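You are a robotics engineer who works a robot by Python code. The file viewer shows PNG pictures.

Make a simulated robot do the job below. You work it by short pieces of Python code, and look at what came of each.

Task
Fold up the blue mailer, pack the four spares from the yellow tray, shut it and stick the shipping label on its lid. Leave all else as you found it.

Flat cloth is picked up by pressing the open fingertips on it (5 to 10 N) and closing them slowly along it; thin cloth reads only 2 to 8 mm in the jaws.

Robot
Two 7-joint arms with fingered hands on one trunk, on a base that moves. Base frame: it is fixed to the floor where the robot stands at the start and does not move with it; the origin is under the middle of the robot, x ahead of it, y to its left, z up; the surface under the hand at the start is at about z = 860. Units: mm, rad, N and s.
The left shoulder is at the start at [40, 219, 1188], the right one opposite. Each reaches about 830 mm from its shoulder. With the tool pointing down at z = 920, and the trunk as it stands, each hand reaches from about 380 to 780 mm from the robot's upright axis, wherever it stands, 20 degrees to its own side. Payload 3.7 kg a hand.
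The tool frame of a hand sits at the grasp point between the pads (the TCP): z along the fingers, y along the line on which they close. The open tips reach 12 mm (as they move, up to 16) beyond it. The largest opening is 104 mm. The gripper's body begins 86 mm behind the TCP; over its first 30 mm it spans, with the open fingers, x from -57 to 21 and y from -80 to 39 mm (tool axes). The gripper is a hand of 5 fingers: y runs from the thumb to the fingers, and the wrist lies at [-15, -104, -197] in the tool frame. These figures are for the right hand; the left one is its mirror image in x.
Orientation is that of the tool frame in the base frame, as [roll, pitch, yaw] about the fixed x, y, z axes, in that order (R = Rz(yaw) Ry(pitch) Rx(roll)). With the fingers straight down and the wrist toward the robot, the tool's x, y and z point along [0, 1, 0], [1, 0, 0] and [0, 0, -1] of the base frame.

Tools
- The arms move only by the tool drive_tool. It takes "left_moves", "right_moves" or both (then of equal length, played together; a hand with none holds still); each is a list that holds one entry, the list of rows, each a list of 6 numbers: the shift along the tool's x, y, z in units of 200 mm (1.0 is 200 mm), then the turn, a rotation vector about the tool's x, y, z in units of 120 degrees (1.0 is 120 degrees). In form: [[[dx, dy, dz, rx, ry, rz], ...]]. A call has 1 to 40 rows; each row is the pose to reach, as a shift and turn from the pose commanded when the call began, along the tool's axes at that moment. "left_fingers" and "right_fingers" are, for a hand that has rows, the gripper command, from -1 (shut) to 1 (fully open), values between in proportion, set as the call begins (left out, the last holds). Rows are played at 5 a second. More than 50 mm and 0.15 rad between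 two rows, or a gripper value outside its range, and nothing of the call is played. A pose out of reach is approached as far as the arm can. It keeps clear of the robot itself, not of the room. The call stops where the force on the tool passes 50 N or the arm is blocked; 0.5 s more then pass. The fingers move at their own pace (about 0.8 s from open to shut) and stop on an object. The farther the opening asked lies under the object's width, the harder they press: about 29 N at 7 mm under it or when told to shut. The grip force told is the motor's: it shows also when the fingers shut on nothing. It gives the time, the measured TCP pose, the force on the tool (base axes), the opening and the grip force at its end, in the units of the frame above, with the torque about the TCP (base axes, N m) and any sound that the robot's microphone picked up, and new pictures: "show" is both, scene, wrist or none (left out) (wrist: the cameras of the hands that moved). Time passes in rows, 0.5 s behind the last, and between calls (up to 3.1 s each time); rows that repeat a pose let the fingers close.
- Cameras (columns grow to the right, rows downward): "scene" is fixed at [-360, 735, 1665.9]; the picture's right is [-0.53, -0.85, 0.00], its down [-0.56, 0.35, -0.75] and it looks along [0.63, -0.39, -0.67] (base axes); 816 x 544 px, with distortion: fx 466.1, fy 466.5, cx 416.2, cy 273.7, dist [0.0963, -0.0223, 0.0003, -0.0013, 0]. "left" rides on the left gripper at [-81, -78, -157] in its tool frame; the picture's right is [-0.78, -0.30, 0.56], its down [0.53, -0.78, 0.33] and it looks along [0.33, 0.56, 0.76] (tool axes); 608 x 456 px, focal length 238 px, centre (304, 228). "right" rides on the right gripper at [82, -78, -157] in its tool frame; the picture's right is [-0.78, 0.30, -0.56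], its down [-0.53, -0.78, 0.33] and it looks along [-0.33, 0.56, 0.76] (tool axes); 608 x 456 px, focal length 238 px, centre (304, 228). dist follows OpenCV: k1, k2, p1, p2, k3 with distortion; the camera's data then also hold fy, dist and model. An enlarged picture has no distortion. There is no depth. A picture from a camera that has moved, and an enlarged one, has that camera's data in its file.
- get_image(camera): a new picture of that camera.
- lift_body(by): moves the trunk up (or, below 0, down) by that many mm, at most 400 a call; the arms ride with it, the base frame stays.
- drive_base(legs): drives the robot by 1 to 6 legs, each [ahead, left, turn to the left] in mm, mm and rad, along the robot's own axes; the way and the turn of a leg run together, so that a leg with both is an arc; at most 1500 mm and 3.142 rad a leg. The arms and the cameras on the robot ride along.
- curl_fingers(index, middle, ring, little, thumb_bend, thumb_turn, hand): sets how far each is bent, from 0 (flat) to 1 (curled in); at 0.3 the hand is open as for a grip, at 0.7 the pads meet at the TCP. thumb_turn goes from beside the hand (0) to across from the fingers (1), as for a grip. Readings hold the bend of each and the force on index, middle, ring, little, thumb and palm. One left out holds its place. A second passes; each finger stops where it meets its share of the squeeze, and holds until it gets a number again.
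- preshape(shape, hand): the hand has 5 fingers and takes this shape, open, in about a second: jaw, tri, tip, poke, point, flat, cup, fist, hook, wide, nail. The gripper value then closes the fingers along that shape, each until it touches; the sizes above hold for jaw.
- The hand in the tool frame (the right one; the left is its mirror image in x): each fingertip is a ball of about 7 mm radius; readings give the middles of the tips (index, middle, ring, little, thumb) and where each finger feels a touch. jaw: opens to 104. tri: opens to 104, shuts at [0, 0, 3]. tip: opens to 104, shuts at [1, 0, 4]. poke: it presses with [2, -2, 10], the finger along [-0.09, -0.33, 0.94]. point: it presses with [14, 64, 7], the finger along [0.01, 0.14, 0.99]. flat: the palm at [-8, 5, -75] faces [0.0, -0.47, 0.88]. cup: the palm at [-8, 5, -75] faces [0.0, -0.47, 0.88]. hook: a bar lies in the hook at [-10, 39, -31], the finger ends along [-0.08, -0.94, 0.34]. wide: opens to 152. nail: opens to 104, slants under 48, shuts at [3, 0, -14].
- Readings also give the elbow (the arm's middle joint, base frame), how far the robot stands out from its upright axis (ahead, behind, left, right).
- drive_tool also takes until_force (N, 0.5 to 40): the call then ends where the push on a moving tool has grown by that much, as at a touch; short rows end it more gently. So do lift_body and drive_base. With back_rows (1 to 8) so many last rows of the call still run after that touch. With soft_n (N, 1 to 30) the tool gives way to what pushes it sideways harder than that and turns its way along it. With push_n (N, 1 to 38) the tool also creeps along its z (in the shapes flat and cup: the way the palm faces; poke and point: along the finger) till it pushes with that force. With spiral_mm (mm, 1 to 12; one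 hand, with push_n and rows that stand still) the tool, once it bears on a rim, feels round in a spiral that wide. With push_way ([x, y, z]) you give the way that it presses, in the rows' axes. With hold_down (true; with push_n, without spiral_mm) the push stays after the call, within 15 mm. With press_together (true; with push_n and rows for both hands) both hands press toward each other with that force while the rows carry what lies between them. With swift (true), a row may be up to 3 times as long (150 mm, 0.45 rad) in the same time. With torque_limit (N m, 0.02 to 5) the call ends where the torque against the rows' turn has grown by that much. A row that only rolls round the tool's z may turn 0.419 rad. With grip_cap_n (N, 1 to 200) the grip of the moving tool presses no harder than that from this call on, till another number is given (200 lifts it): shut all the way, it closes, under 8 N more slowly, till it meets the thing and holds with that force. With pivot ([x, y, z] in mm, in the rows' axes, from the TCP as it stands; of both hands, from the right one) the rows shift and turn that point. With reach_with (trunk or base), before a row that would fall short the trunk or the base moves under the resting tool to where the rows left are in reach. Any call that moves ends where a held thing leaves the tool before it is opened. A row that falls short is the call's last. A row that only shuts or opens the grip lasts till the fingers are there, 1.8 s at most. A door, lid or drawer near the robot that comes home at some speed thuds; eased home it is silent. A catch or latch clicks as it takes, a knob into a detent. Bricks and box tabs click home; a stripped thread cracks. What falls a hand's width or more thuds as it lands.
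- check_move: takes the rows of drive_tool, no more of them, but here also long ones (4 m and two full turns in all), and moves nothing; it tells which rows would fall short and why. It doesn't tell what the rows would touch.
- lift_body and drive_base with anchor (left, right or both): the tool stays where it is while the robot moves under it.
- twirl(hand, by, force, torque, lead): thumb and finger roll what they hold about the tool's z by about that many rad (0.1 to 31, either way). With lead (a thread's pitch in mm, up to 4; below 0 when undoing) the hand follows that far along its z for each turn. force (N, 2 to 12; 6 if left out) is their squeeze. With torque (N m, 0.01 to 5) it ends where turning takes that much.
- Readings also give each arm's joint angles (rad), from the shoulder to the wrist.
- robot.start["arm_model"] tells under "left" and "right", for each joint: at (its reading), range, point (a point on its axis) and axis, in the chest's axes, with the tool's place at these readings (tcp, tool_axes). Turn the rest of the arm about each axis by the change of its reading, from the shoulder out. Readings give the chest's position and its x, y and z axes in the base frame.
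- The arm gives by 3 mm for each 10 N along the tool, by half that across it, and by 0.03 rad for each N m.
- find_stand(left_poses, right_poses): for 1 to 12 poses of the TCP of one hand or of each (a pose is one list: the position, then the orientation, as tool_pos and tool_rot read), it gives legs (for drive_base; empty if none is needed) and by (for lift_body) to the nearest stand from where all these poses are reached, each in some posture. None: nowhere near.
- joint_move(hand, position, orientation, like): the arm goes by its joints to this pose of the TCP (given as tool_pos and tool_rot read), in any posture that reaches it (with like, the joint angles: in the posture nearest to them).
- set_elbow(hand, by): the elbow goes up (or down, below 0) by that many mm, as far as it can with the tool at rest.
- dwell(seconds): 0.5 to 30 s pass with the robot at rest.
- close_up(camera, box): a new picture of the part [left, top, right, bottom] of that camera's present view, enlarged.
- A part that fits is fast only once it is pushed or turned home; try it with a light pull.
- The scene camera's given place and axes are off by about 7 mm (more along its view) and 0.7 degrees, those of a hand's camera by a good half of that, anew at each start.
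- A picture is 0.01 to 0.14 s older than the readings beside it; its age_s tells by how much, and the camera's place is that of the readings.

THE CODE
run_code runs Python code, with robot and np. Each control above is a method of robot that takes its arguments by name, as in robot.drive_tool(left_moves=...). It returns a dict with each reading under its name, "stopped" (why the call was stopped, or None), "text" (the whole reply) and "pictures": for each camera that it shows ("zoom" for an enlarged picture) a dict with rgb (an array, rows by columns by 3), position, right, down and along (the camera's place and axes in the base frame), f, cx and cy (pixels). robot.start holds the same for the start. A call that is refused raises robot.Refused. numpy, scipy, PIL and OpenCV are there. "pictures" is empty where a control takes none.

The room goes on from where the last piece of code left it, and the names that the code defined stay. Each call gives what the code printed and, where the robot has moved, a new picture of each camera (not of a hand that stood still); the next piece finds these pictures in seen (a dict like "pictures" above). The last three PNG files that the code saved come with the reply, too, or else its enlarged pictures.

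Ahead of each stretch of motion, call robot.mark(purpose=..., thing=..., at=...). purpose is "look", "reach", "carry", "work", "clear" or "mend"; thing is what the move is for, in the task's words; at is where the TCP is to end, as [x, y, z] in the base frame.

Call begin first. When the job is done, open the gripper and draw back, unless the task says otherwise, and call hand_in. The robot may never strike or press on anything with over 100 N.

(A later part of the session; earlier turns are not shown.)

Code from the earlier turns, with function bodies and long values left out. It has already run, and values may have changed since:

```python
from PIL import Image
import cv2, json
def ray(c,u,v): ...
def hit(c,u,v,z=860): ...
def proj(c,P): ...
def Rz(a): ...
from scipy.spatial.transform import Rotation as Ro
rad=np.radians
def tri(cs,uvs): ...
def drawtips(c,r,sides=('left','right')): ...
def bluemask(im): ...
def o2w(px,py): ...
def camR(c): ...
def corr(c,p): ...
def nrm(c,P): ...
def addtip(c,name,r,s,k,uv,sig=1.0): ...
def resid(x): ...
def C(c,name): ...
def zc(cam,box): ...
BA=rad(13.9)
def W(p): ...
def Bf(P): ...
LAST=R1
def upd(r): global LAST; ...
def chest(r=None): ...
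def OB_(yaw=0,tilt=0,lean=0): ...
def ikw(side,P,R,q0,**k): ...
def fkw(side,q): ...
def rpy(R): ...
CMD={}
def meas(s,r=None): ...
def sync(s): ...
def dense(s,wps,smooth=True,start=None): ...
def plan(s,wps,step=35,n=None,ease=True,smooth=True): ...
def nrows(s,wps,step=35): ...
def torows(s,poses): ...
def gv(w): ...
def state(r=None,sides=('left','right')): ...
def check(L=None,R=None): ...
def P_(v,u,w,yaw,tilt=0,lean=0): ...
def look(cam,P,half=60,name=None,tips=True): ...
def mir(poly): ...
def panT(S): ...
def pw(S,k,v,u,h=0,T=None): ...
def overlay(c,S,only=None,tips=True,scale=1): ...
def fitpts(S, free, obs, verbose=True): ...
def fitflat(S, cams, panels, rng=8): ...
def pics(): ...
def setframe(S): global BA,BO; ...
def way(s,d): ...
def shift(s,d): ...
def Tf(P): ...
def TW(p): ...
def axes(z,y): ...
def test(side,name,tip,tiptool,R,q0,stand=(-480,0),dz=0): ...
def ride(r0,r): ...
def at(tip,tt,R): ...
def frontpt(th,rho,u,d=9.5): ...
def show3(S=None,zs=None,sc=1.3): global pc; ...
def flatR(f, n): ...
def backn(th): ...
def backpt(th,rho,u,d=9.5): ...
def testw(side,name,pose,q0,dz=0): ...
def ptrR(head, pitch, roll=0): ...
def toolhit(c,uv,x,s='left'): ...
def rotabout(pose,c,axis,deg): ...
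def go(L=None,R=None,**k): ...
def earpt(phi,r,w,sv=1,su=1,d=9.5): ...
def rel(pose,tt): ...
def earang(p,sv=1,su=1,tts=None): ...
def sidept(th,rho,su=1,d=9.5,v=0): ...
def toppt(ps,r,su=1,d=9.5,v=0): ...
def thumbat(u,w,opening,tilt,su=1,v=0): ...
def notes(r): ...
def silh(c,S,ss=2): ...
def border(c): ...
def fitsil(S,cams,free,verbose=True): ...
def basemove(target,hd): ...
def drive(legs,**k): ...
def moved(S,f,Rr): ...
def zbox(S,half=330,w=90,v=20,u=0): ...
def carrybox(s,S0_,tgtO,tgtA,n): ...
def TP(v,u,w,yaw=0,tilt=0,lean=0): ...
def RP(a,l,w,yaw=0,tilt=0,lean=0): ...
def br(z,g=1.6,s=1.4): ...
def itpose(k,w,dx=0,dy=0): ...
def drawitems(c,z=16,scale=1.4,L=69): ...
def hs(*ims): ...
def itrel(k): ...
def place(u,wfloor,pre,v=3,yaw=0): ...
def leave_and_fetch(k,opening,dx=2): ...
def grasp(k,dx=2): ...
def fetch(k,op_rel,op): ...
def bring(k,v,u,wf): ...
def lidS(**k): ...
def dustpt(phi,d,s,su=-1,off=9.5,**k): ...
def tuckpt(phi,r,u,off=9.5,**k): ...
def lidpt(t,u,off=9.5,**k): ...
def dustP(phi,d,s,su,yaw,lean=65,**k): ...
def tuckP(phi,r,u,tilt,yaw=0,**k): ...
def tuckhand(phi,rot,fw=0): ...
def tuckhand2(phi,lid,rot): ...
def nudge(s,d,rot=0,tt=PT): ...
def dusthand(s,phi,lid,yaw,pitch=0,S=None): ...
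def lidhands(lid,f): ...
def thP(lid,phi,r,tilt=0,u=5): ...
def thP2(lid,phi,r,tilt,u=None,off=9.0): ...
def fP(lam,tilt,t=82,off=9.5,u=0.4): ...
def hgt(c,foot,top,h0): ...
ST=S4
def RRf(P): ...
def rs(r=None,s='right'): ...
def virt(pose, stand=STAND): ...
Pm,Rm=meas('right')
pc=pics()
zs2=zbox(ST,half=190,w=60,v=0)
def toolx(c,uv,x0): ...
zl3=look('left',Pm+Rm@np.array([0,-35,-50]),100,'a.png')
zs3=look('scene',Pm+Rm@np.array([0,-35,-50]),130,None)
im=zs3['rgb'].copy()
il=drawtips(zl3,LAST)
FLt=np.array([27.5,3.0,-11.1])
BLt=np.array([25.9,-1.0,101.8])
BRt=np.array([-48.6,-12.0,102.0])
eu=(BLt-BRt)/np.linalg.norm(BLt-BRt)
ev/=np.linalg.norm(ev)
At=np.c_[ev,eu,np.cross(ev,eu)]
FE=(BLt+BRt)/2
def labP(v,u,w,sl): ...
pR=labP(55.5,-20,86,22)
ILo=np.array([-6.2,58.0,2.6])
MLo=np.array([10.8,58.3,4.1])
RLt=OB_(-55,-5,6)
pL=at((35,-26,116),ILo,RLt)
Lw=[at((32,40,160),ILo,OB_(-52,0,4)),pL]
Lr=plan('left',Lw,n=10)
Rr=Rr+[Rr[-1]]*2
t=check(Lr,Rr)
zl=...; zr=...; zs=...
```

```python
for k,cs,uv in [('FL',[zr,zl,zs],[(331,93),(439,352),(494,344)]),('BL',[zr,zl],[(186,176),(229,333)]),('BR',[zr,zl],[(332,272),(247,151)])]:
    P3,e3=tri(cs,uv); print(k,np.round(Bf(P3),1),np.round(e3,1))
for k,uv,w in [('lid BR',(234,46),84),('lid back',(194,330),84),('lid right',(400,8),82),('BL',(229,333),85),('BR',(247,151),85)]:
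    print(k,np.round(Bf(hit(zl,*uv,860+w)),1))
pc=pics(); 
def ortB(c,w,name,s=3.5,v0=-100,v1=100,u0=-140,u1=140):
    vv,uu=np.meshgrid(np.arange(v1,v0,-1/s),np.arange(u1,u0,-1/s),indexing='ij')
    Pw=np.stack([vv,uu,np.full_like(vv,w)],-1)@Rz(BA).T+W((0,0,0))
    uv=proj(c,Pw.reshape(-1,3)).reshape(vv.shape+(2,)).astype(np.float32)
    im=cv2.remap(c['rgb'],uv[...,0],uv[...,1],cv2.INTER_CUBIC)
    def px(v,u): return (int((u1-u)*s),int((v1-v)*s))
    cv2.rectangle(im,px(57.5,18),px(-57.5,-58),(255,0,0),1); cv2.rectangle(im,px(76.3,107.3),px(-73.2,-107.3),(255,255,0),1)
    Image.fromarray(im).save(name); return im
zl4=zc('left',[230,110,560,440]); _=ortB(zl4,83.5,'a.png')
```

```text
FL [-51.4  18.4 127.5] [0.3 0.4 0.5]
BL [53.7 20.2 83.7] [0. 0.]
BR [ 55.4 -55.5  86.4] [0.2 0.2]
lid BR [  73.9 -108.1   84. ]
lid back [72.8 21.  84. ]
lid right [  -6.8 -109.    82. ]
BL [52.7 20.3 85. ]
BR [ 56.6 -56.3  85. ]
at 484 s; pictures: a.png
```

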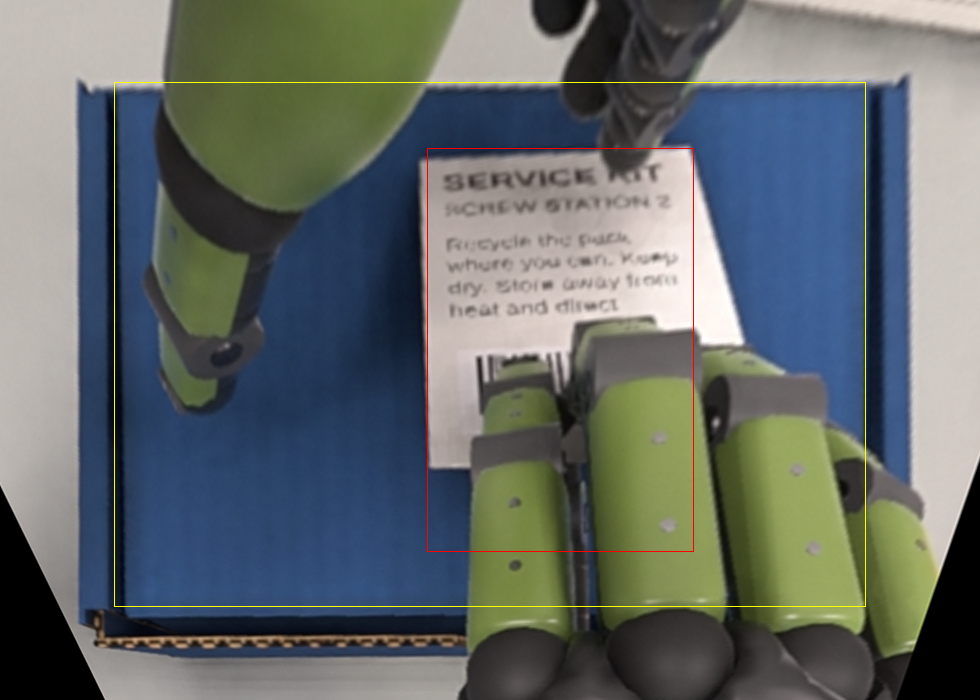

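```python
pR2=labP(55.5,-20.5,83.5,19)
pL2=at((38,-24,86),ILo,RLt)
robot.mark(purpose='work',thing='shipping label',at=[float(x) for x in pL2[0]])
Lr=plan('left',[pL2],n=7); Rr=plan('right',[pR2],n=4)
r=go(L=Lr,R=Rr,until_force=5)
print([l for l in r['text'].split('\n') if 'sound' in l or 'hear' in l])
LP=W((15,-20,95)); zr=look('right',LP,110,'a.png'); zl=look('left',LP,110,'b.png'); zs=look('scene',LP,150,'c.png')
```

```text
stopped: stopped in row 7 (left hand): the force on the tool changed by as much as was asked; the commanded pose now lies on the row's line, as far along as the tool got | t 485.9 | chest z 1121.4 | []
  left tcp [  6.9  26.5 103.3] F [ 1.5 -0.3  1.8] open 95.8 ff [1.4, 0.1, 0.1, 0.1, 0.0, 0.0] q [ 1.38  0.2  -1.06  1.25  1.11 -1.38 -0.  ]
     idx [ 37.2 -26.5  96. ] mid [ 49.7 -14.1  95.8] thumb [-27.2  74.3 107.1]
  right tcp [-41.5  -9.1 117.2] F [-0.5  0.3 -0.5] open 0.1 ff [6.0, 1.1, 0.1, 0.0, 7.2, 0.1] q [ 0.91  0.59 -1.46  2.02 -0.96 -1.27  1.55]
     idx [-36.8  -1.6 119. ] mid [-37.6 -19.8 121.3] thumb [-40.1  -9.1 110.2]
[]
at 486 s; pictures: scene, right, left, a.png, b.png, c.png
```

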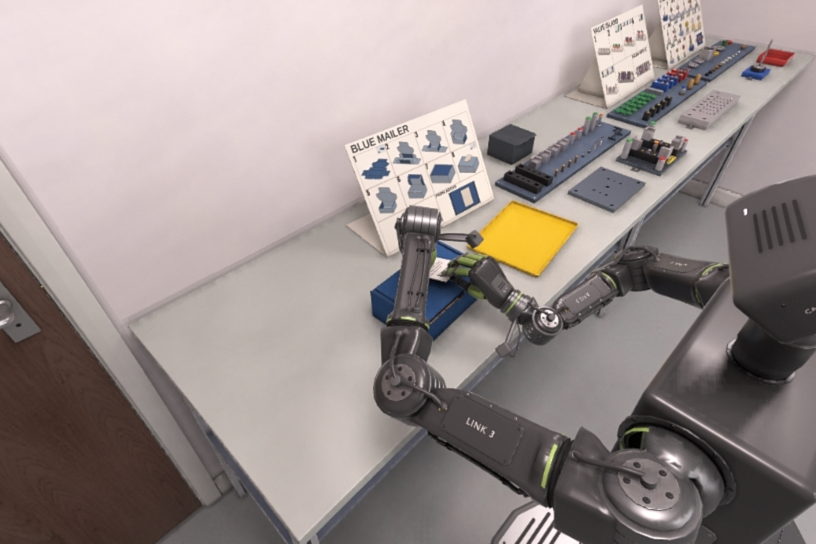

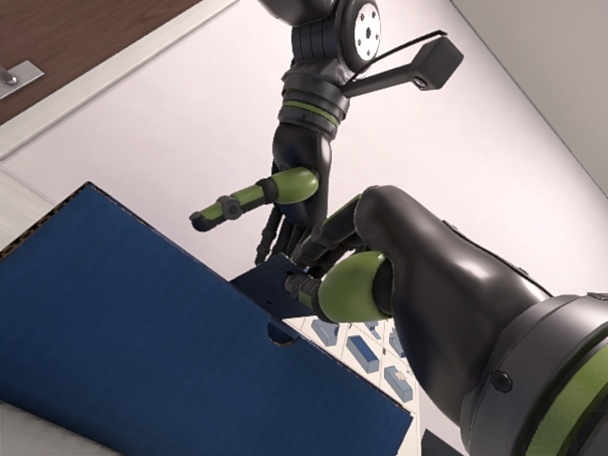

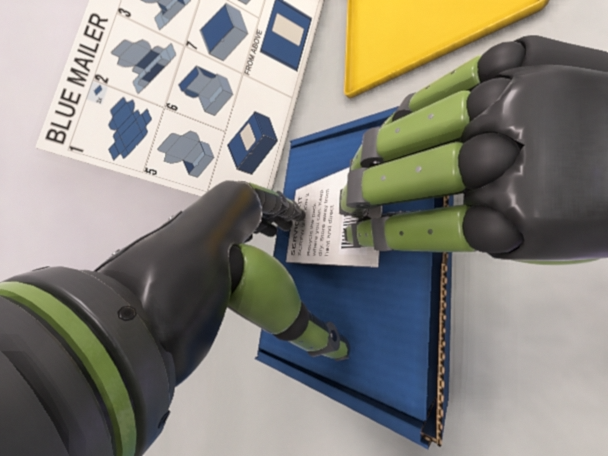

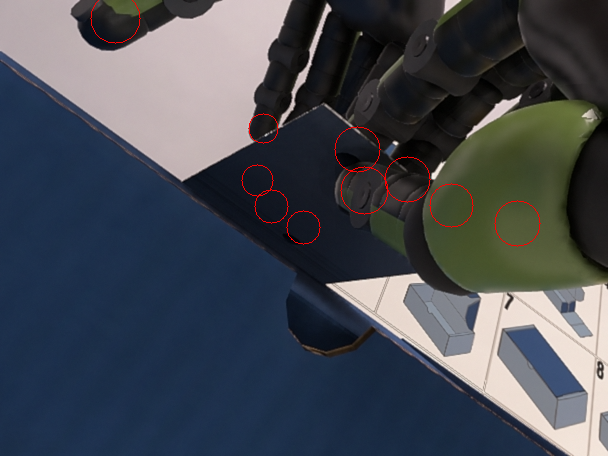

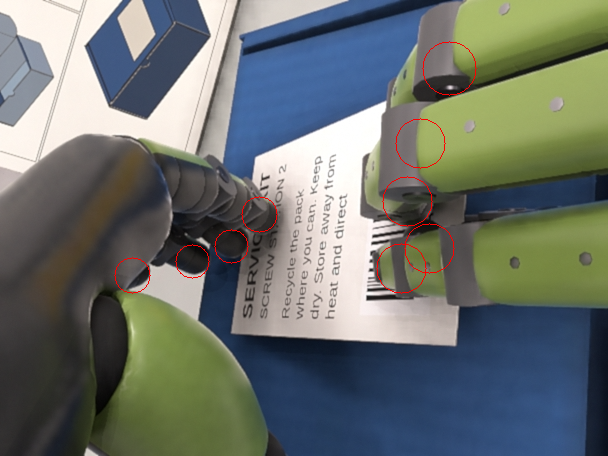

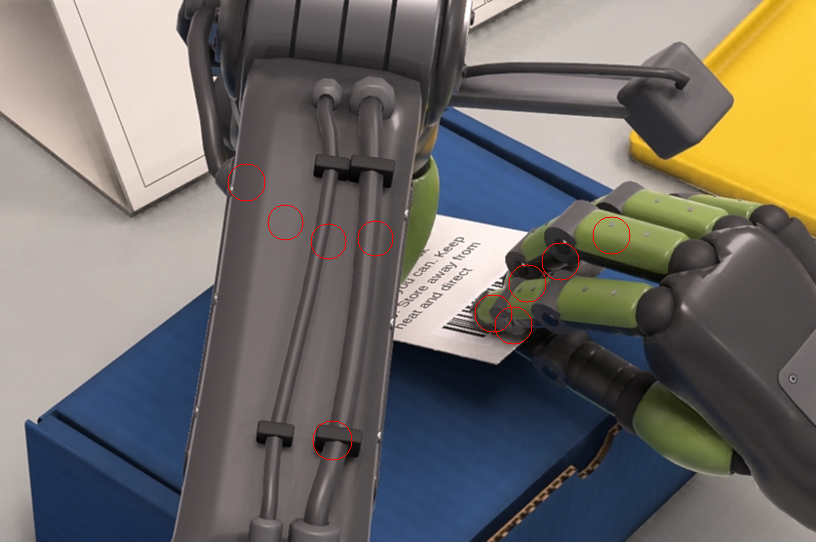

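```python
r=go(L=[CMD['left']]*3,push_n=3.5,hold_down=True)
p1=shift('right',(-6,0,0)); p2=shift('right',(-42,0,3))
robot.mark(purpose='clear',thing='shipping label',at=[float(x) for x in p2[0]])
r=go(R=[CMD['right']]+plan('right',[p1,p2],n=6),rw=14)
print([l for l in r['text'].split('\n') if 'sound' in l or 'hear' in l])
LP=W((0,-20,90)); zr=look('right',LP,110,'a.png'); zl=look('left',LP,110,'b.png'); zs=look('scene',LP,150,'c.png')
```

```text
stopped: None | t 489.5 | chest z 1121.4 | []
  left tcp [  7.7  26.4 106.3] F [ 1.3 -0.6  5.5] open 95.5 ff [5.0, 0.0, 0.1, 0.0, 0.0, 0.0] q [ 1.38  0.19 -1.06  1.25  1.11 -1.38  0.  ]
     idx [ 32.  -17.3  96.8] mid [ 50.6 -14.1  99.1] thumb [-26.5  74.1 109.9]
  right tcp [-41.9  -9.3 117.1] F [-1.4 -0.1  0.8] open 0.1 ff [5.8, 0.8, 0.0, 0.0, 7.8, 0.1] q [ 0.91  0.59 -1.46  2.02 -0.96 -1.27  1.55]
     idx [-37.2  -1.7 118.9] mid [-38.1 -20.  121.2] thumb [-40.6  -9.3 110.1]
stopped: None | t 492.3 | chest z 1121.4 | []
  left tcp [  8.2  26.5 101.6] F [ 0.4 -1.1 -0.6] open 96.7 ff [0.0, 0.0, 0.0, 0.0, 0.1, 0.0] q [ 1.38  0.19 -1.07  1.25  1.11 -1.38 -0.  ]
     idx [ 36.1 -22.9  93.4] mid [ 50.9 -14.   93.6] thumb [-26.   74.2 105.9]
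  right tcp [-83.3  -9.7 121. ] F [ 0.7  0.1 -0.1] open 13.9 ff [0.1, 0.0, 0.1, 0.1, 0.1, 0.0] q [ 0.85  0.63 -1.48  2.16 -1.   -1.34  1.47]
     idx [-76.2  -1.4 132.3] mid [-75.2 -19.  134. ] thumb [-84.1 -13.1 106.4]
[]
at 493 s; pictures: scene, right, left, a.png, b.png, c.png
```

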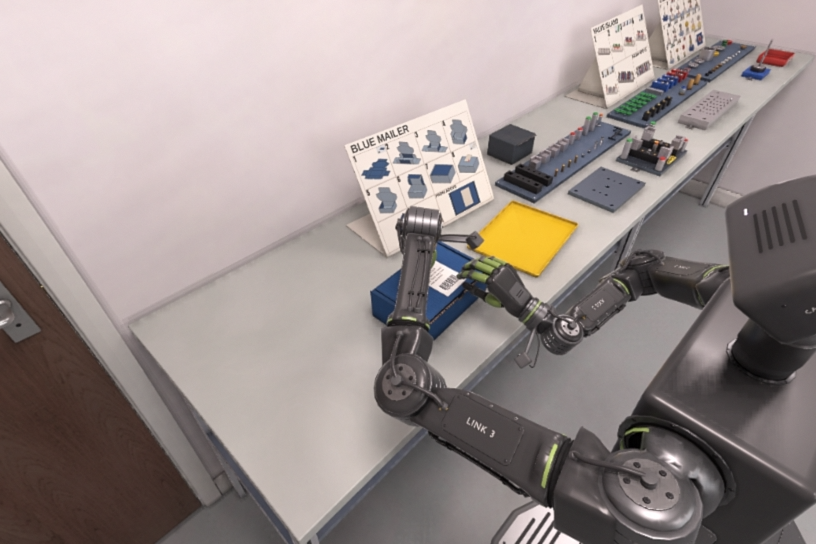

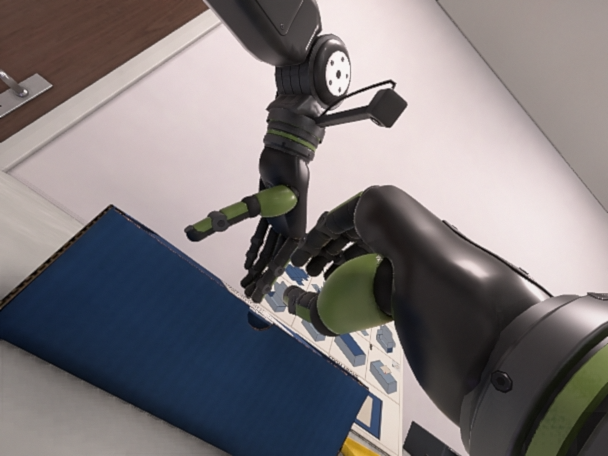

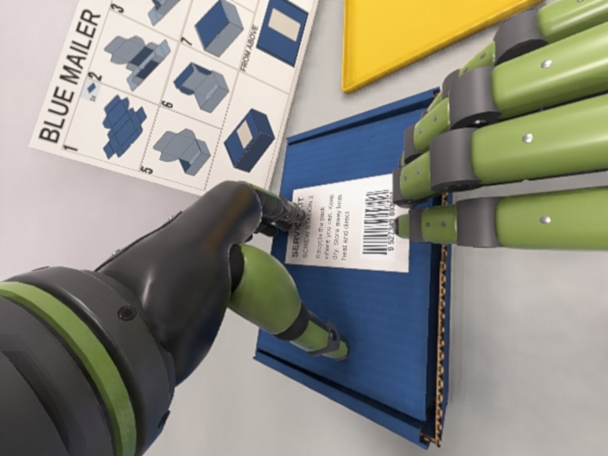

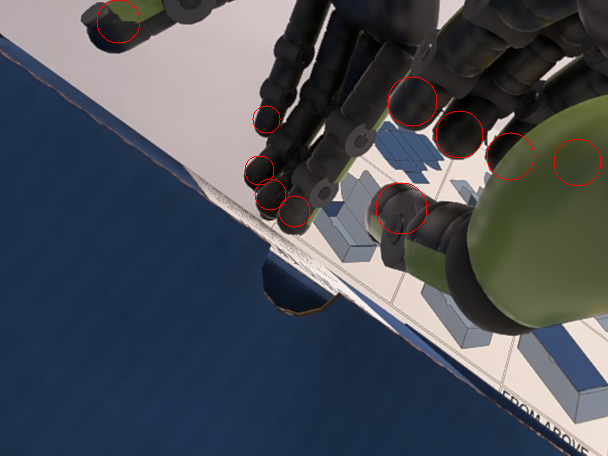

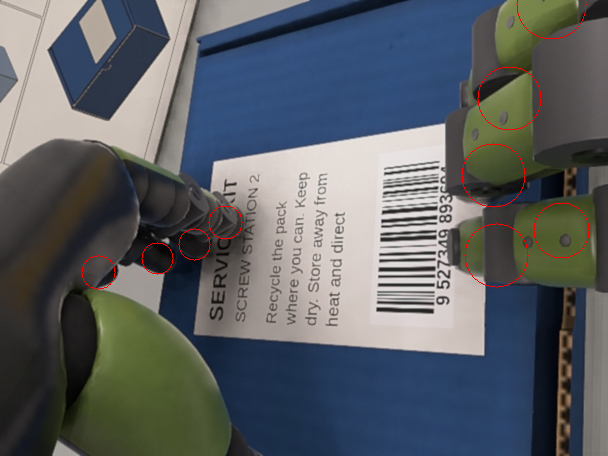

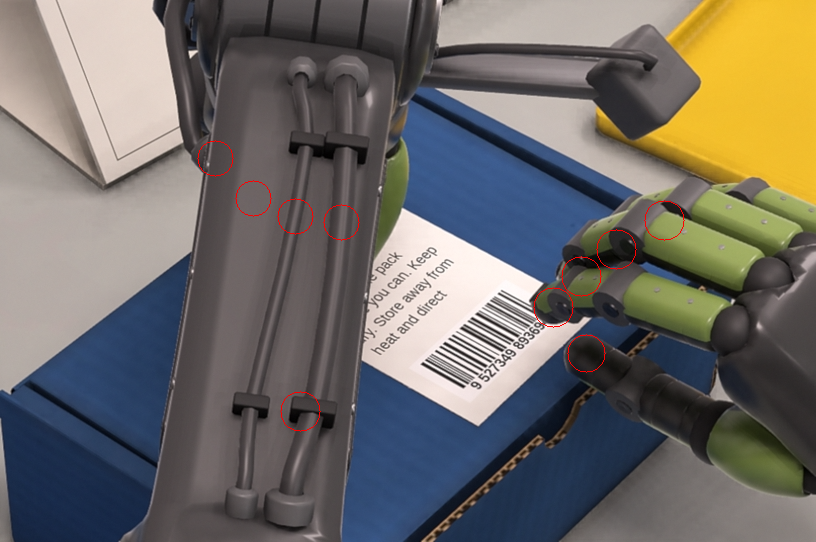

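```python
zl4=zc('left',[230,100,570,450]); _=ortB(zl4,83.0,'a.png')
for k,uv,w in [('BL',(194,334),84),('BR',(214,161),84),('FL',(484,354),81.5),('lid BR',(199,56),84)]:
    print(k,np.round(Bf(hit(zl,*uv,860+w)),1))
P3,e3=tri([zl,zs],[(484,354),(505,427)]); print(np.round(Bf(P3),1),e3)
print(LAST['text'][-900:])
```

```text
BL [52.9 22.2 84. ]
BR [ 55.8 -54.   84. ]
FL [-61.2  17.5  81.5]
lid BR [  75.7 -109.2   84. ]
[-66.2  16.   83.3] [4.662167569510688, 4.662167569510816]
t_elbow: [-21.6, 521.8, 1070.4]
right_tool_pos: [203.4, 252.3, 981.0]
right_tool_rot: [1.877, 0.139, 1.92]
right_contact_force: [0.6, 0.3, -0.1]
right_ft_torque: [-0.02, 0.02, -0.02]
right_gripper_width: 13.9
right_gripper_force: 0.0
right_shape: jaw
right_bend: [0.65, 0.65, 0.65, 0.65, 0.65, 1.0]
right_finger forces: [0.1, 0.0, 0.1, 0.1, 0.1, 0.0]
right_fingertips: [[6.3, 14.0, 3.4], [-11.4, 13.3, 3.8], [-27.3, 13.5, -0.5], [-42.2, 17.2, -11.9], [-1.3, -14.5, 3.6]]
right_joint angles: [0.852, 0.627, -1.475, 2.159, -1.005, -1.34, 1.466]
right_elbow: [35.0, -135.9, 941.4]
right joints allow a turn about the tool's z of: [2.094, -3.316]
trunk travel left (down, up): [-358.0, 113.0]
robot x, y, heading: [-295.3, 184.9, 0.248]
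stands out: [668.0, 369.0, 338.0, 453.0]
chest position: [-293.2, 183.9, 1121.4]
chest axes: [[0.9697, 0.2444, -0.0023], [-0.2444, 0.9697, 0.0006], [0.0024, 0.0, 1.0]]
at 495 s; pictures: a.png
```

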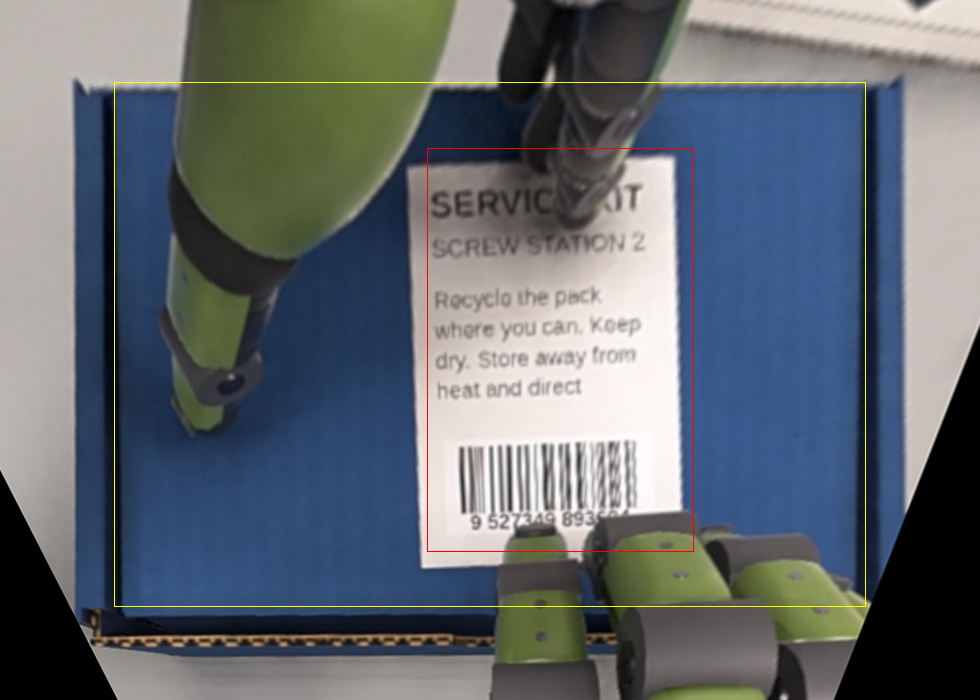

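```python
sync('left'); sync('right')
L1=[shift('left',(0,3,18)),P_(38,85,128,-66,4,2)]
R1=[P_(-75,-12,135,5,55,0),P_(-35,-8,135,14,14,0)]
L2=[P_(49,93,116,-70,7,0),P_(52,94,99,-70,7,0)]
R2=[P_(15,0,122,15,6,0),P_(42,4,101,15,5,0)]
Lr=plan('left',L1,n=11); Rr=plan('right',R1,n=11)
for X,s in ((Lr,'left'),(Rr,'right')):
    P=[CMD[s]]+X; print(s,max(np.linalg.norm(a[0]-b[0]) for a,b in zip(P,P[1:])),max(np.linalg.norm(Ro.from_matrix(a[1].T@b[1]).as_rotvec()) for a,b in zip(P,P[1:])))
sv=dict(CMD); CMD['left']=Lr[-1]; CMD['right']=Rr[-1]; Lr2=plan('left',L2,n=6); Rr2=plan('right',R2,n=6); CMD.update(sv)
sw=[P_(-52,4,95,15,5,0),P_(-52,-16,95,15,5,0),P_(42,-16,95,15,5,0),P_(42,-37,95,15,5,0),P_(-52,-37,95,15,5,0)]
t=check(Lr+Lr2+[Lr2[-1]]*5,Rr+Rr2+sw)
cl=np.array([-81,-78,-157.]); cr=np.array([82,-78,-157.])
print([int(np.linalg.norm(rel(a,cl)-rel(b,cr))) for a,b in zip(Lr+Lr2+[Lr2[-1]]*5,Rr+Rr2+sw)])
print([int(np.linalg.norm(rel(a,cl)-rel(b,(-5,0,-90)))) for a,b in zip(Lr+Lr2+[Lr2[-1]]*5,Rr+Rr2+sw)])
print([int(np.linalg.norm(rel(a,cl)-rel(b,(-15,-104,-197)))) for a,b in zip(Lr+Lr2+[Lr2[-1]]*5,Rr+Rr2+sw)])
```

```text
left 9.642256706278197 0.03518072251313783
right 6.4728472576283105 0.11616177216097598
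every row is in reach
left fingertips at the last pose, as now bent (base frame): [[331.0, 342.0, 958.0], [347.0, 351.0, 958.0], [360.0, 361.0, 962.0], [368.0, 375.0, 980.0], [266.0, 438.0, 946.0]]
right fingertips at the last pose, as now bent (base frame): [[250.0, 249.0, 952.0], [259.0, 235.0, 952.0], [268.0, 221.0, 956.0], [277.0, 209.0, 968.0], [229.0, 229.0, 950.0]]
[226, 216, 200, 183, 169, 155, 143, 133, 127, 124, 124, 118, 112, 107, 104, 100, 98, 142, 157, 117, 138, 173]
[126, 123, 117, 115, 116, 119, 125, 133, 142, 151, 160, 164, 171, 179, 186, 189, 192, 171, 189, 211, 229, 209]
[260, 252, 241, 231, 222, 214, 209, 207, 208, 211, 215, 212, 210, 209, 208, 205, 203, 229, 246, 222, 242, 265]
at 497 s; pictures: scene
```

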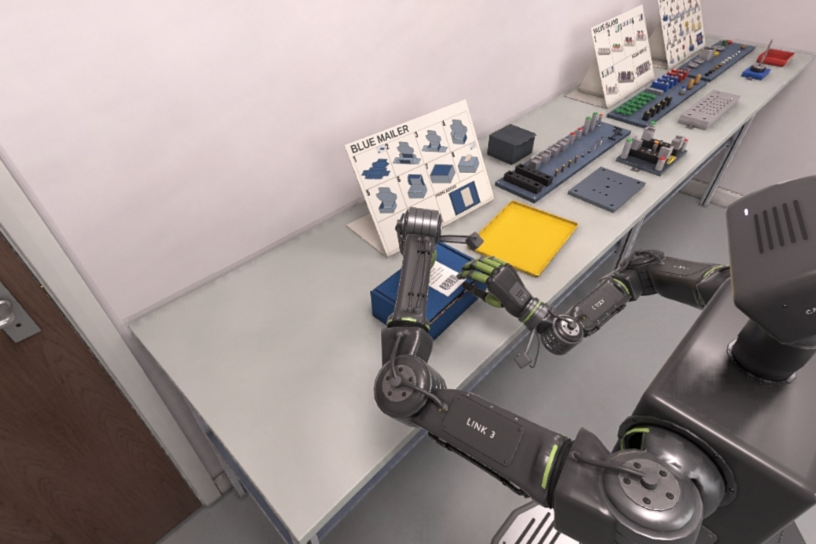

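```python
robot.mark(purpose='reach',thing='shipping label on the lid',at=[float(x) for x in R2[-1][0]])
r=go(L=Lr,R=Rr,rw=0,quiet=True)
r=go(L=plan('left',L2,n=6),R=plan('right',R2,n=6),lw=0,grip_cap_n=10)
LP=W((0,0,85)); zr=look('right',LP,140,'a.png'); zl=look('left',LP,140,'b.png'); zs=look('scene',LP,190,'c.png')
```

```text
stopped: None | t 501.4 | chest z 1120.5 | []
  left tcp [50.  93.9 98.5] F [0.3 0.4 0.2] open 69.5 ff [0.0, 0.1, 0.0, 0.1, 0.1, 0.0] q [ 1.3   0.3  -0.84  1.02  1.43 -1.31 -0.64]
     idx [ 62.9  40.7 101.5] mid [72.3 62.7 99.6] thumb [ 37.8 126.5  91.3]
  right tcp [ 42.3   6.3 100.4] F [ 0.8 -0.2 -0.1] open 0.0 ff [0.0, 0.1, 0.0, 0.1, 0.0, 0.0] q [ 1.37  0.35 -1.16  1.42  0.87 -1.28  0.67]
     idx [46.9 14.  96.8] mid [48.2 -3.  97.7] thumb [40.8  5.8 97.8]
at 502 s; pictures: scene, right, left, a.png, b.png, c.png
```

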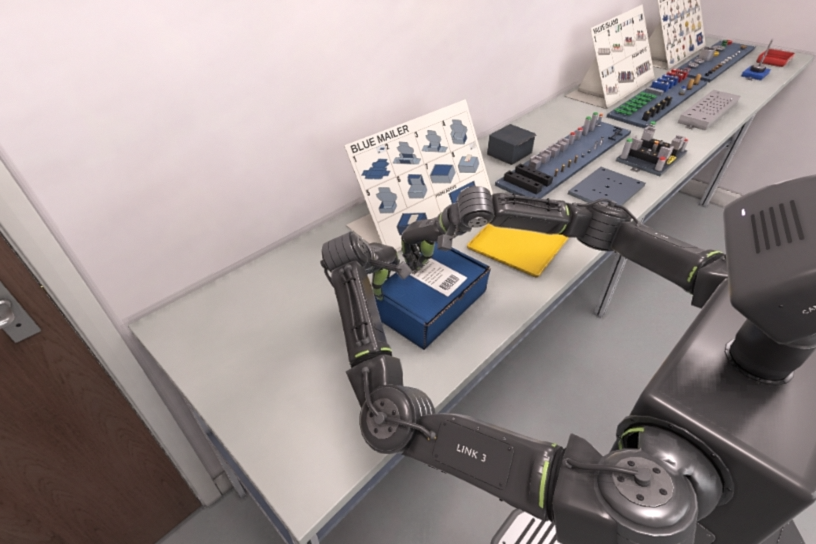

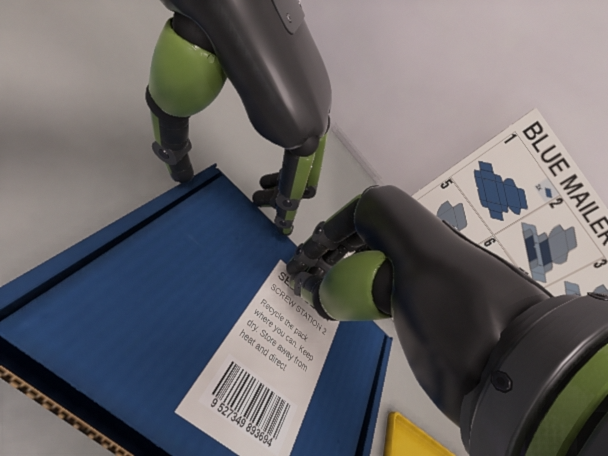

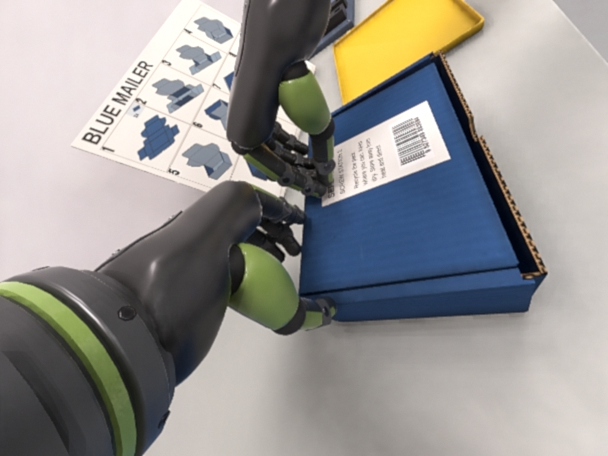

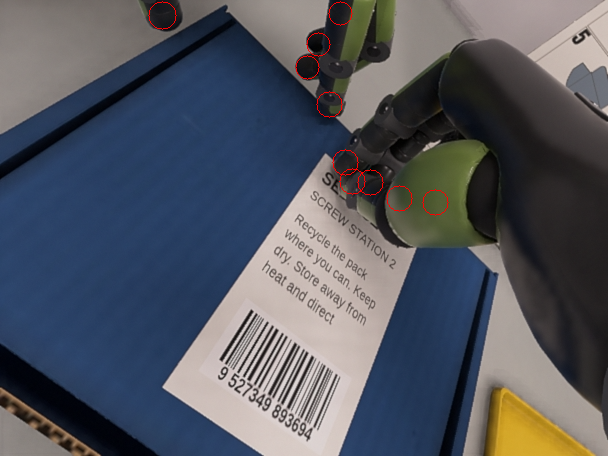

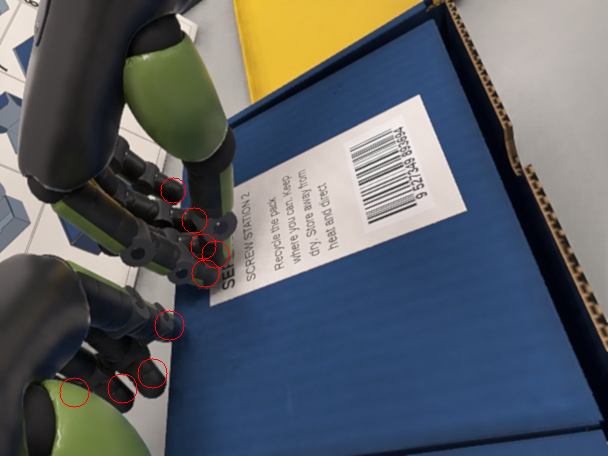

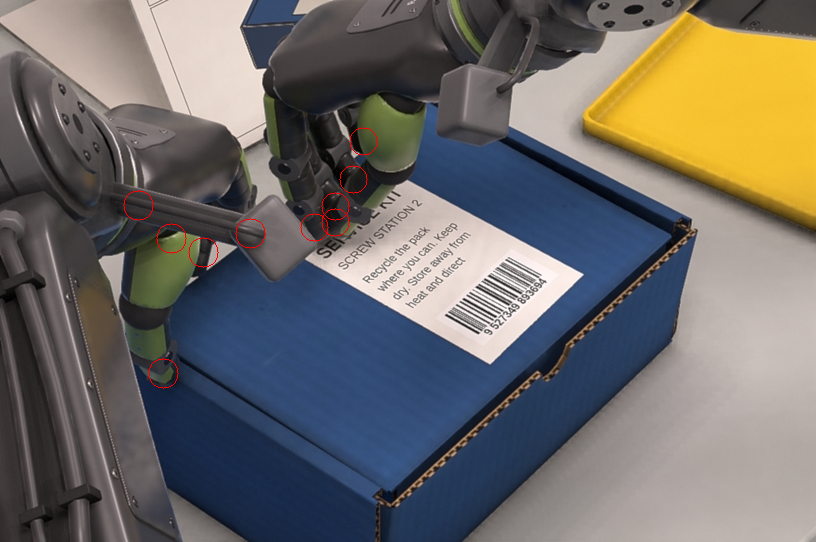

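```python
print(LAST['text'])
g=robot.get_image(camera='right'); print({k:v for k,v in g.items() if k not in ('pictures','text')}); 
zr=look('right',W((55,70,100)),110,'a.png'); zl=look('left',W((55,60,100)),110,'b.png')
```

```text
clock: 501.4
left_tool_pos: [300.1, 390.7, 958.5]
left_tool_rot: [3.02, -0.005, 0.649]
left_contact_force: [0.2, 0.5, 0.2]
left_ft_torque: [0.0, 0.01, 0.04]
left_gripper_width: 69.5
left_gripper_force: 0.0
left_shape: jaw
left_bend: [0.33, 0.47, 0.48, 0.45, 0.47, 1.0]
left_finger forces: [0.0, 0.1, 0.0, 0.1, 0.1, 0.0]
left_fingertips: [[-6.0, 54.4, 3.6], [10.3, 36.8, 3.4], [26.3, 37.1, 0.1], [43.6, 41.3, -12.4], [-0.3, -35.4, 2.9]]
left_joint angles: [1.295, 0.3, -0.845, 1.023, 1.426, -1.309, -0.637]
left_elbow: [-41.6, 555.5, 1049.8]
right_tool_pos: [318.7, 304.7, 960.4]
right_tool_rot: [3.053, -0.001, 2.13]
right_contact_force: [0.8, 0.0, -0.1]
right_ft_torque: [-0.01, 0.02, 0.01]
right_gripper_width: 0.0
right_gripper_force: 9.9
right_shape: jaw
right_bend: [0.7, 0.71, 0.71, 0.71, 0.7, 1.0]
right_finger forces: [0.0, 0.1, 0.0, 0.1, 0.0, 0.0]
right_fingertips: [[6.3, 6.0, 4.2], [-10.5, 3.0, 3.0], [-28.7, 2.5, -0.1], [-43.4, 5.2, -12.6], [-0.1, -1.8, 2.5]]
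right_joint angles: [1.37, 0.349, -1.161, 1.415, 0.869, -1.283, 0.672]
right_elbow: [109.3, -36.5, 1068.7]
left joints allow a turn about the tool's z of: [0.524, -2.618]
right joints allow a turn about the tool's z of: [1.745, -1.396]
trunk travel left (down, up): [-358.0, 113.0]
robot x, y, heading: [-295.3, 184.9, 0.248]
stands out: [695.0, 368.0, 378.0, 387.0]
chest position: [-293.2, 185.5, 1120.5]
chest axes: [[0.9697, 0.2444, -0.0034], [-0.2444, 0.9697, -0.0002], [0.0033, 0.001, 1.0]]
{'stopped': None, 'taken': ''}
at 504 s; pictures: a.png, b.png
```

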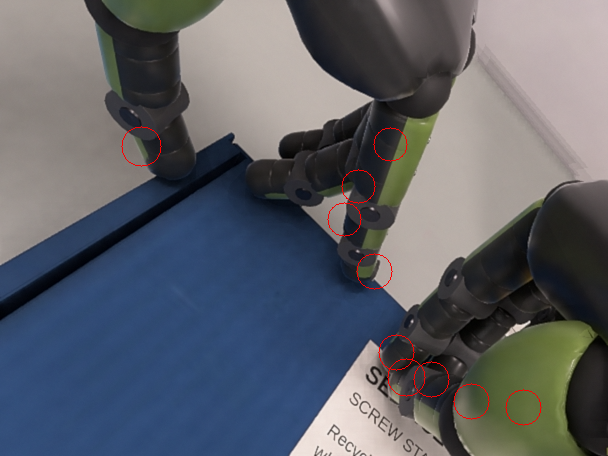

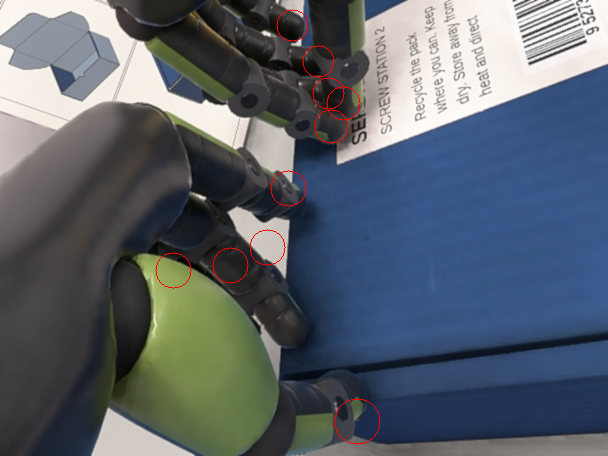

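```python
r=upd(robot.dwell(seconds=0.5)); state(r); print(r['left_fingertips'],r['left_bend'],r.get('left_touch'),r['left_gripper_force'])
zr=look('right',W((55,70,100)),110,'a.png'); zl=look('left',W((55,60,100)),110,'b.png'); zs=look('scene',W((0,0,85)),190,'c.png')
```

```text
stopped: None | t 506.8 | chest z 1120.5 | []
  left tcp [49.9 94.2 98.5] F [0.2 0.2 0.4] open 17.6 ff [0.1, 0.0, 0.0, 0.0, 0.0, 0.0] q [ 1.3   0.3  -0.84  1.02  1.43 -1.31 -0.64]
     idx [51.3 73.4 96.1] mid [61.2 95.3 96.4] thumb [ 41.5 117.1  92.3]
  right tcp [ 41.9   4.8 101.1] F [-0.3 -0.1 -0.1] open 0.0 ff [0.0, 0.1, 0.0, 0.0, 0.0, 0.0] q [ 1.37  0.35 -1.16  1.41  0.87 -1.28  0.67]
     idx [46.4 12.5 97.5] mid [47.7 -4.6 98.4] thumb [40.4  4.3 98.4]
[[-5.9, 19.5, 4.7], [11.0, 2.5, 2.5], [28.0, 3.4, 0.4], [43.2, 5.2, -11.9], [-0.1, -25.0, 3.2]] [0.61, 0.71, 0.71, 0.71, 0.57, 1.0] None 0.1
at 507 s; pictures: scene, left, a.png, b.png, c.png
```

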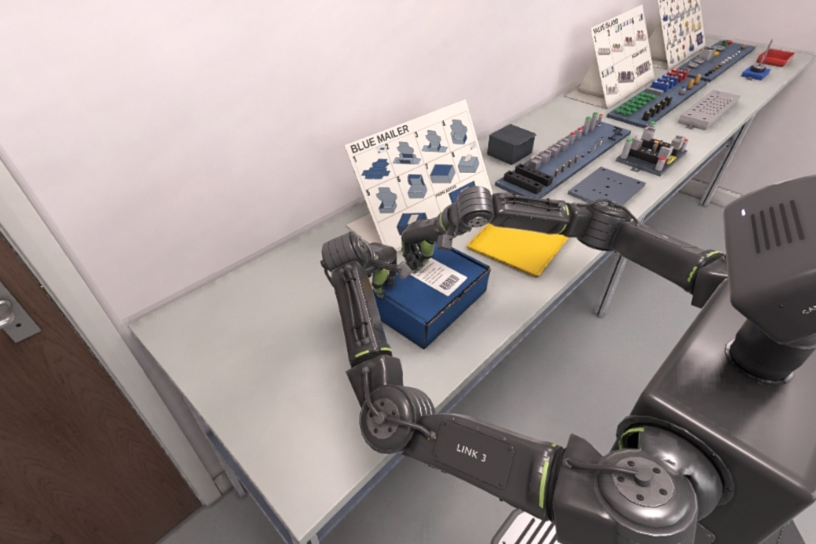

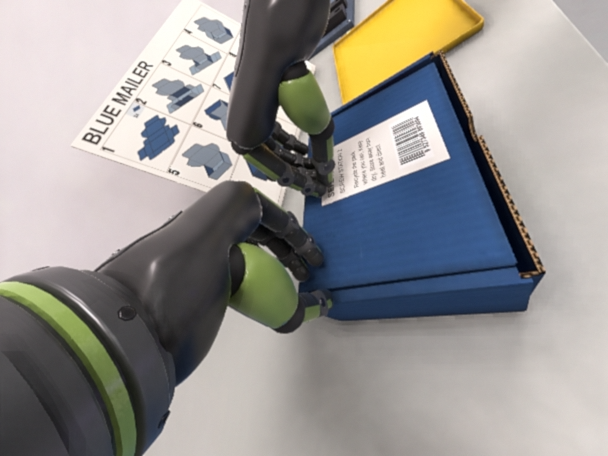

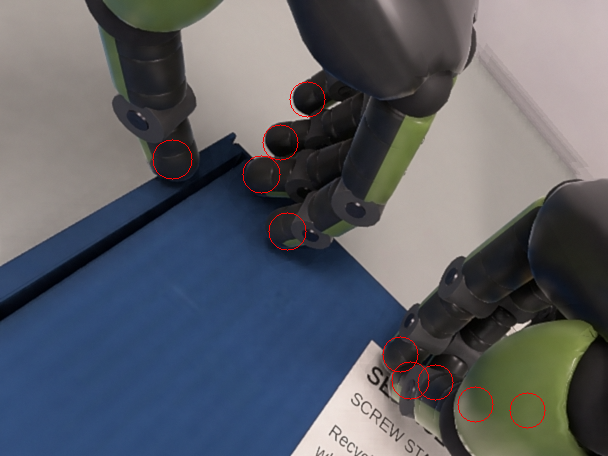

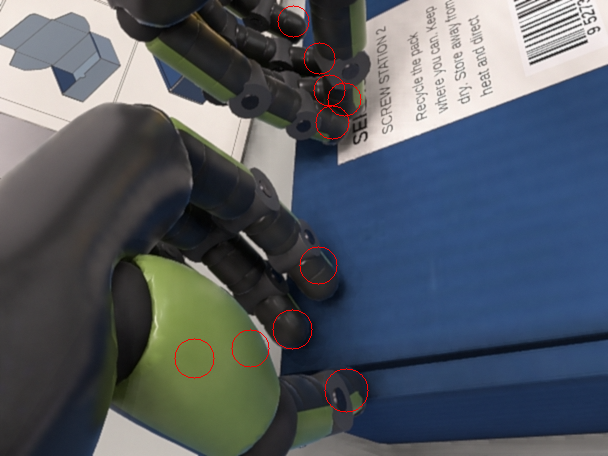

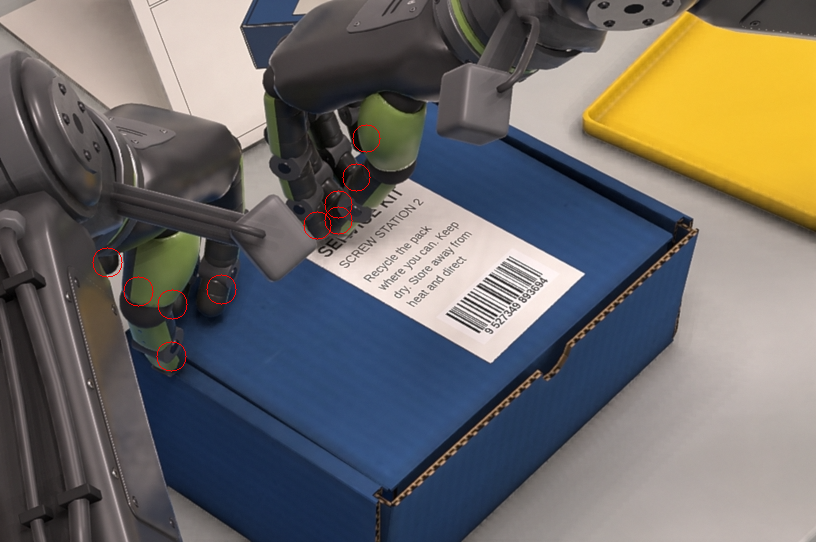

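```python
robot.mark(purpose='work',thing='blue mailer, held down',at=[float(x) for x in P_(50,94,94,-70,7)[0]])
p=P_(50,93,95.5,-70,4,0)
r=go(L=plan('left',[p],n=2)+[p]*4,lw=28,push_n=10,hold_down=True)
print([l for l in r['text'].split('\n') if 'sound' in l or 'hear' in l or 'push' in l])
zr=look('right',W((30,40,90)),140,'a.png'); zs=look('scene',W((0,0,85)),190,'c.png')
```

```text
stopped: None | t 509.0 | chest z 1119.0 | []
  left tcp [52.4 94.7 96.8] F [-0.   2.9 10.7] open 27.8 ff [0.0, 0.0, 0.0, 0.1, 13.3, 0.0] q [ 1.33  0.27 -0.87  0.97  1.41 -1.34 -0.64]
     idx [54.5 72.6 94.1] mid [69.5 78.6 93.9] thumb [ 44.5 116.5  92.1]
  right tcp [41.   5.3 99.5] F [0.4 0.1 0.4] open 0.0 ff [0.1, 0.0, 0.1, 0.0, 0.1, 0.0] q [ 1.37  0.35 -1.16  1.41  0.87 -1.28  0.67]
     idx [45.5 13.1 95.9] mid [46.8 -4.  96.8] thumb [39.5  4.8 96.8]
[]
at 509 s; pictures: scene, left, a.png, c.png
```

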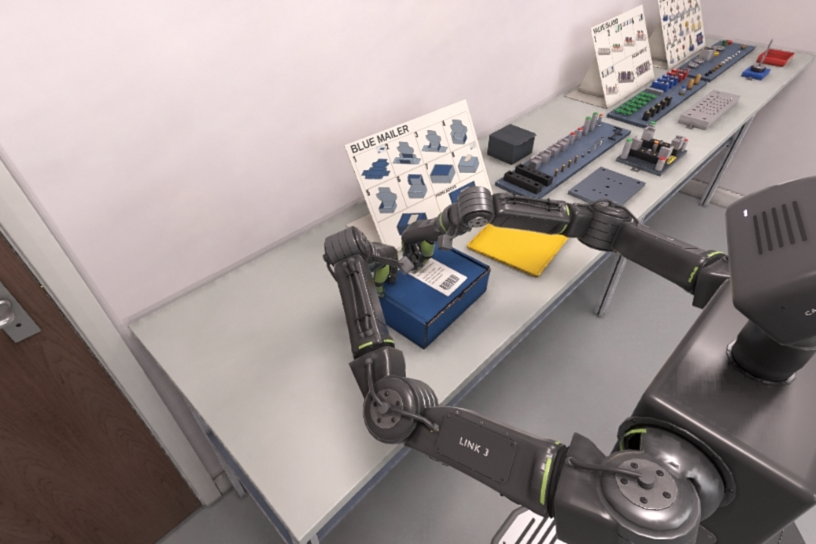

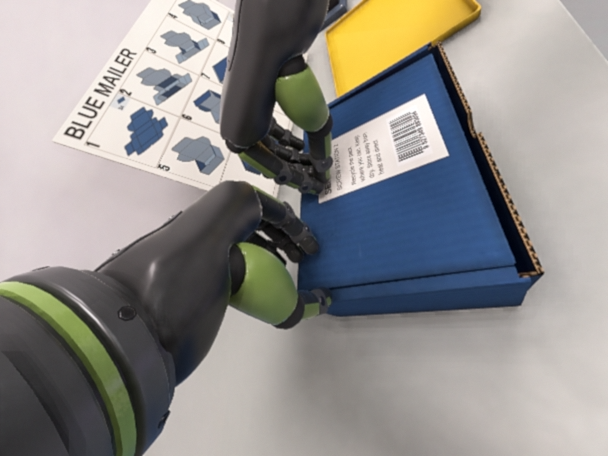

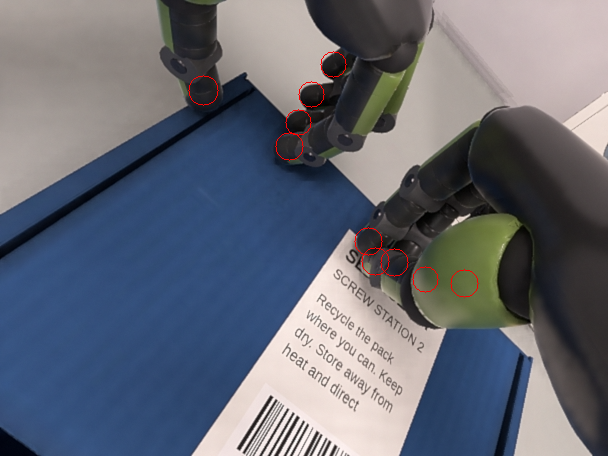

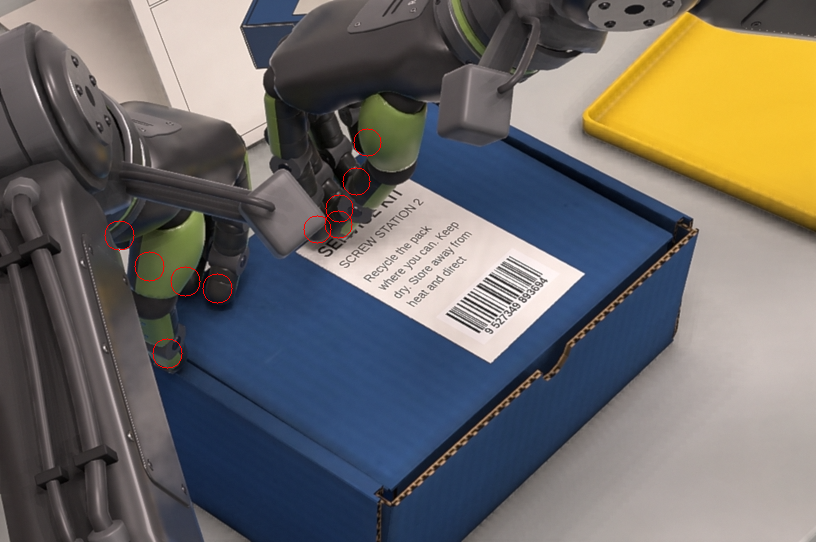

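```python
for k,c,uv,w in [('BL',zr,(349,228),84),('FL',zs,(492,362),81.5),('FR',zs,(584,273),81.5)]:
    print(k,np.round(Bf(hit(c,*uv,860+w)),1))
Rw=[P_(42,4,94.5,15,5,2)]
Rr=plan('right',Rw,n=2)+[Rw[0]]*2
sv=CMD['right']; CMD['right']=Rw[0]; Rr+=plan('right',[P_(-53,2,92.5,15,5,2)],n=9); CMD['right']=sv
robot.mark(purpose='work',thing='shipping label, rubbed on',at=[float(x) for x in Rr[-1][0]])
r=go(R=Rr,push_n=4.5)
print([l for l in r['text'].split('\n') if 'sound' in l or 'hear' in l or 'push' in l])
zl=look('left',W((0,-20,85)),130,'b.png'); zs=look('scene',W((0,0,85)),190,'c.png')
```

```text
BL [51.8 22.1 84. ]
FL [-62.6  18.   81.5]
FR [-59.3 -57.1  81.5]
stopped: None | t 512.1 | chest z 1119.6 | []
  left tcp [52.  95.7 96.1] F [-1.4  4.8 10. ] open 28.3 ff [0.1, 0.0, 0.0, 0.0, 14.0, 0.0] q [ 1.33  0.27 -0.87  0.96  1.41 -1.34 -0.64]
     idx [54.1 73.7 93.4] mid [69.1 79.7 93.2] thumb [ 44.8 116.1  91.4]
  right tcp [-53.3   1.2  91.2] F [ 2.4 -0.3  5. ] open 0.0 ff [0.0, 0.1, 0.1, 0.0, 0.0, 0.0] q [ 1.27  0.51 -1.13  1.86  0.82 -1.43  0.89]
     idx [-48.8   9.1  87.8] mid [-47.5  -8.   88.2] thumb [-54.8   0.8  88.5]
[]
at 512 s; pictures: scene, right, b.png, c.png
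```

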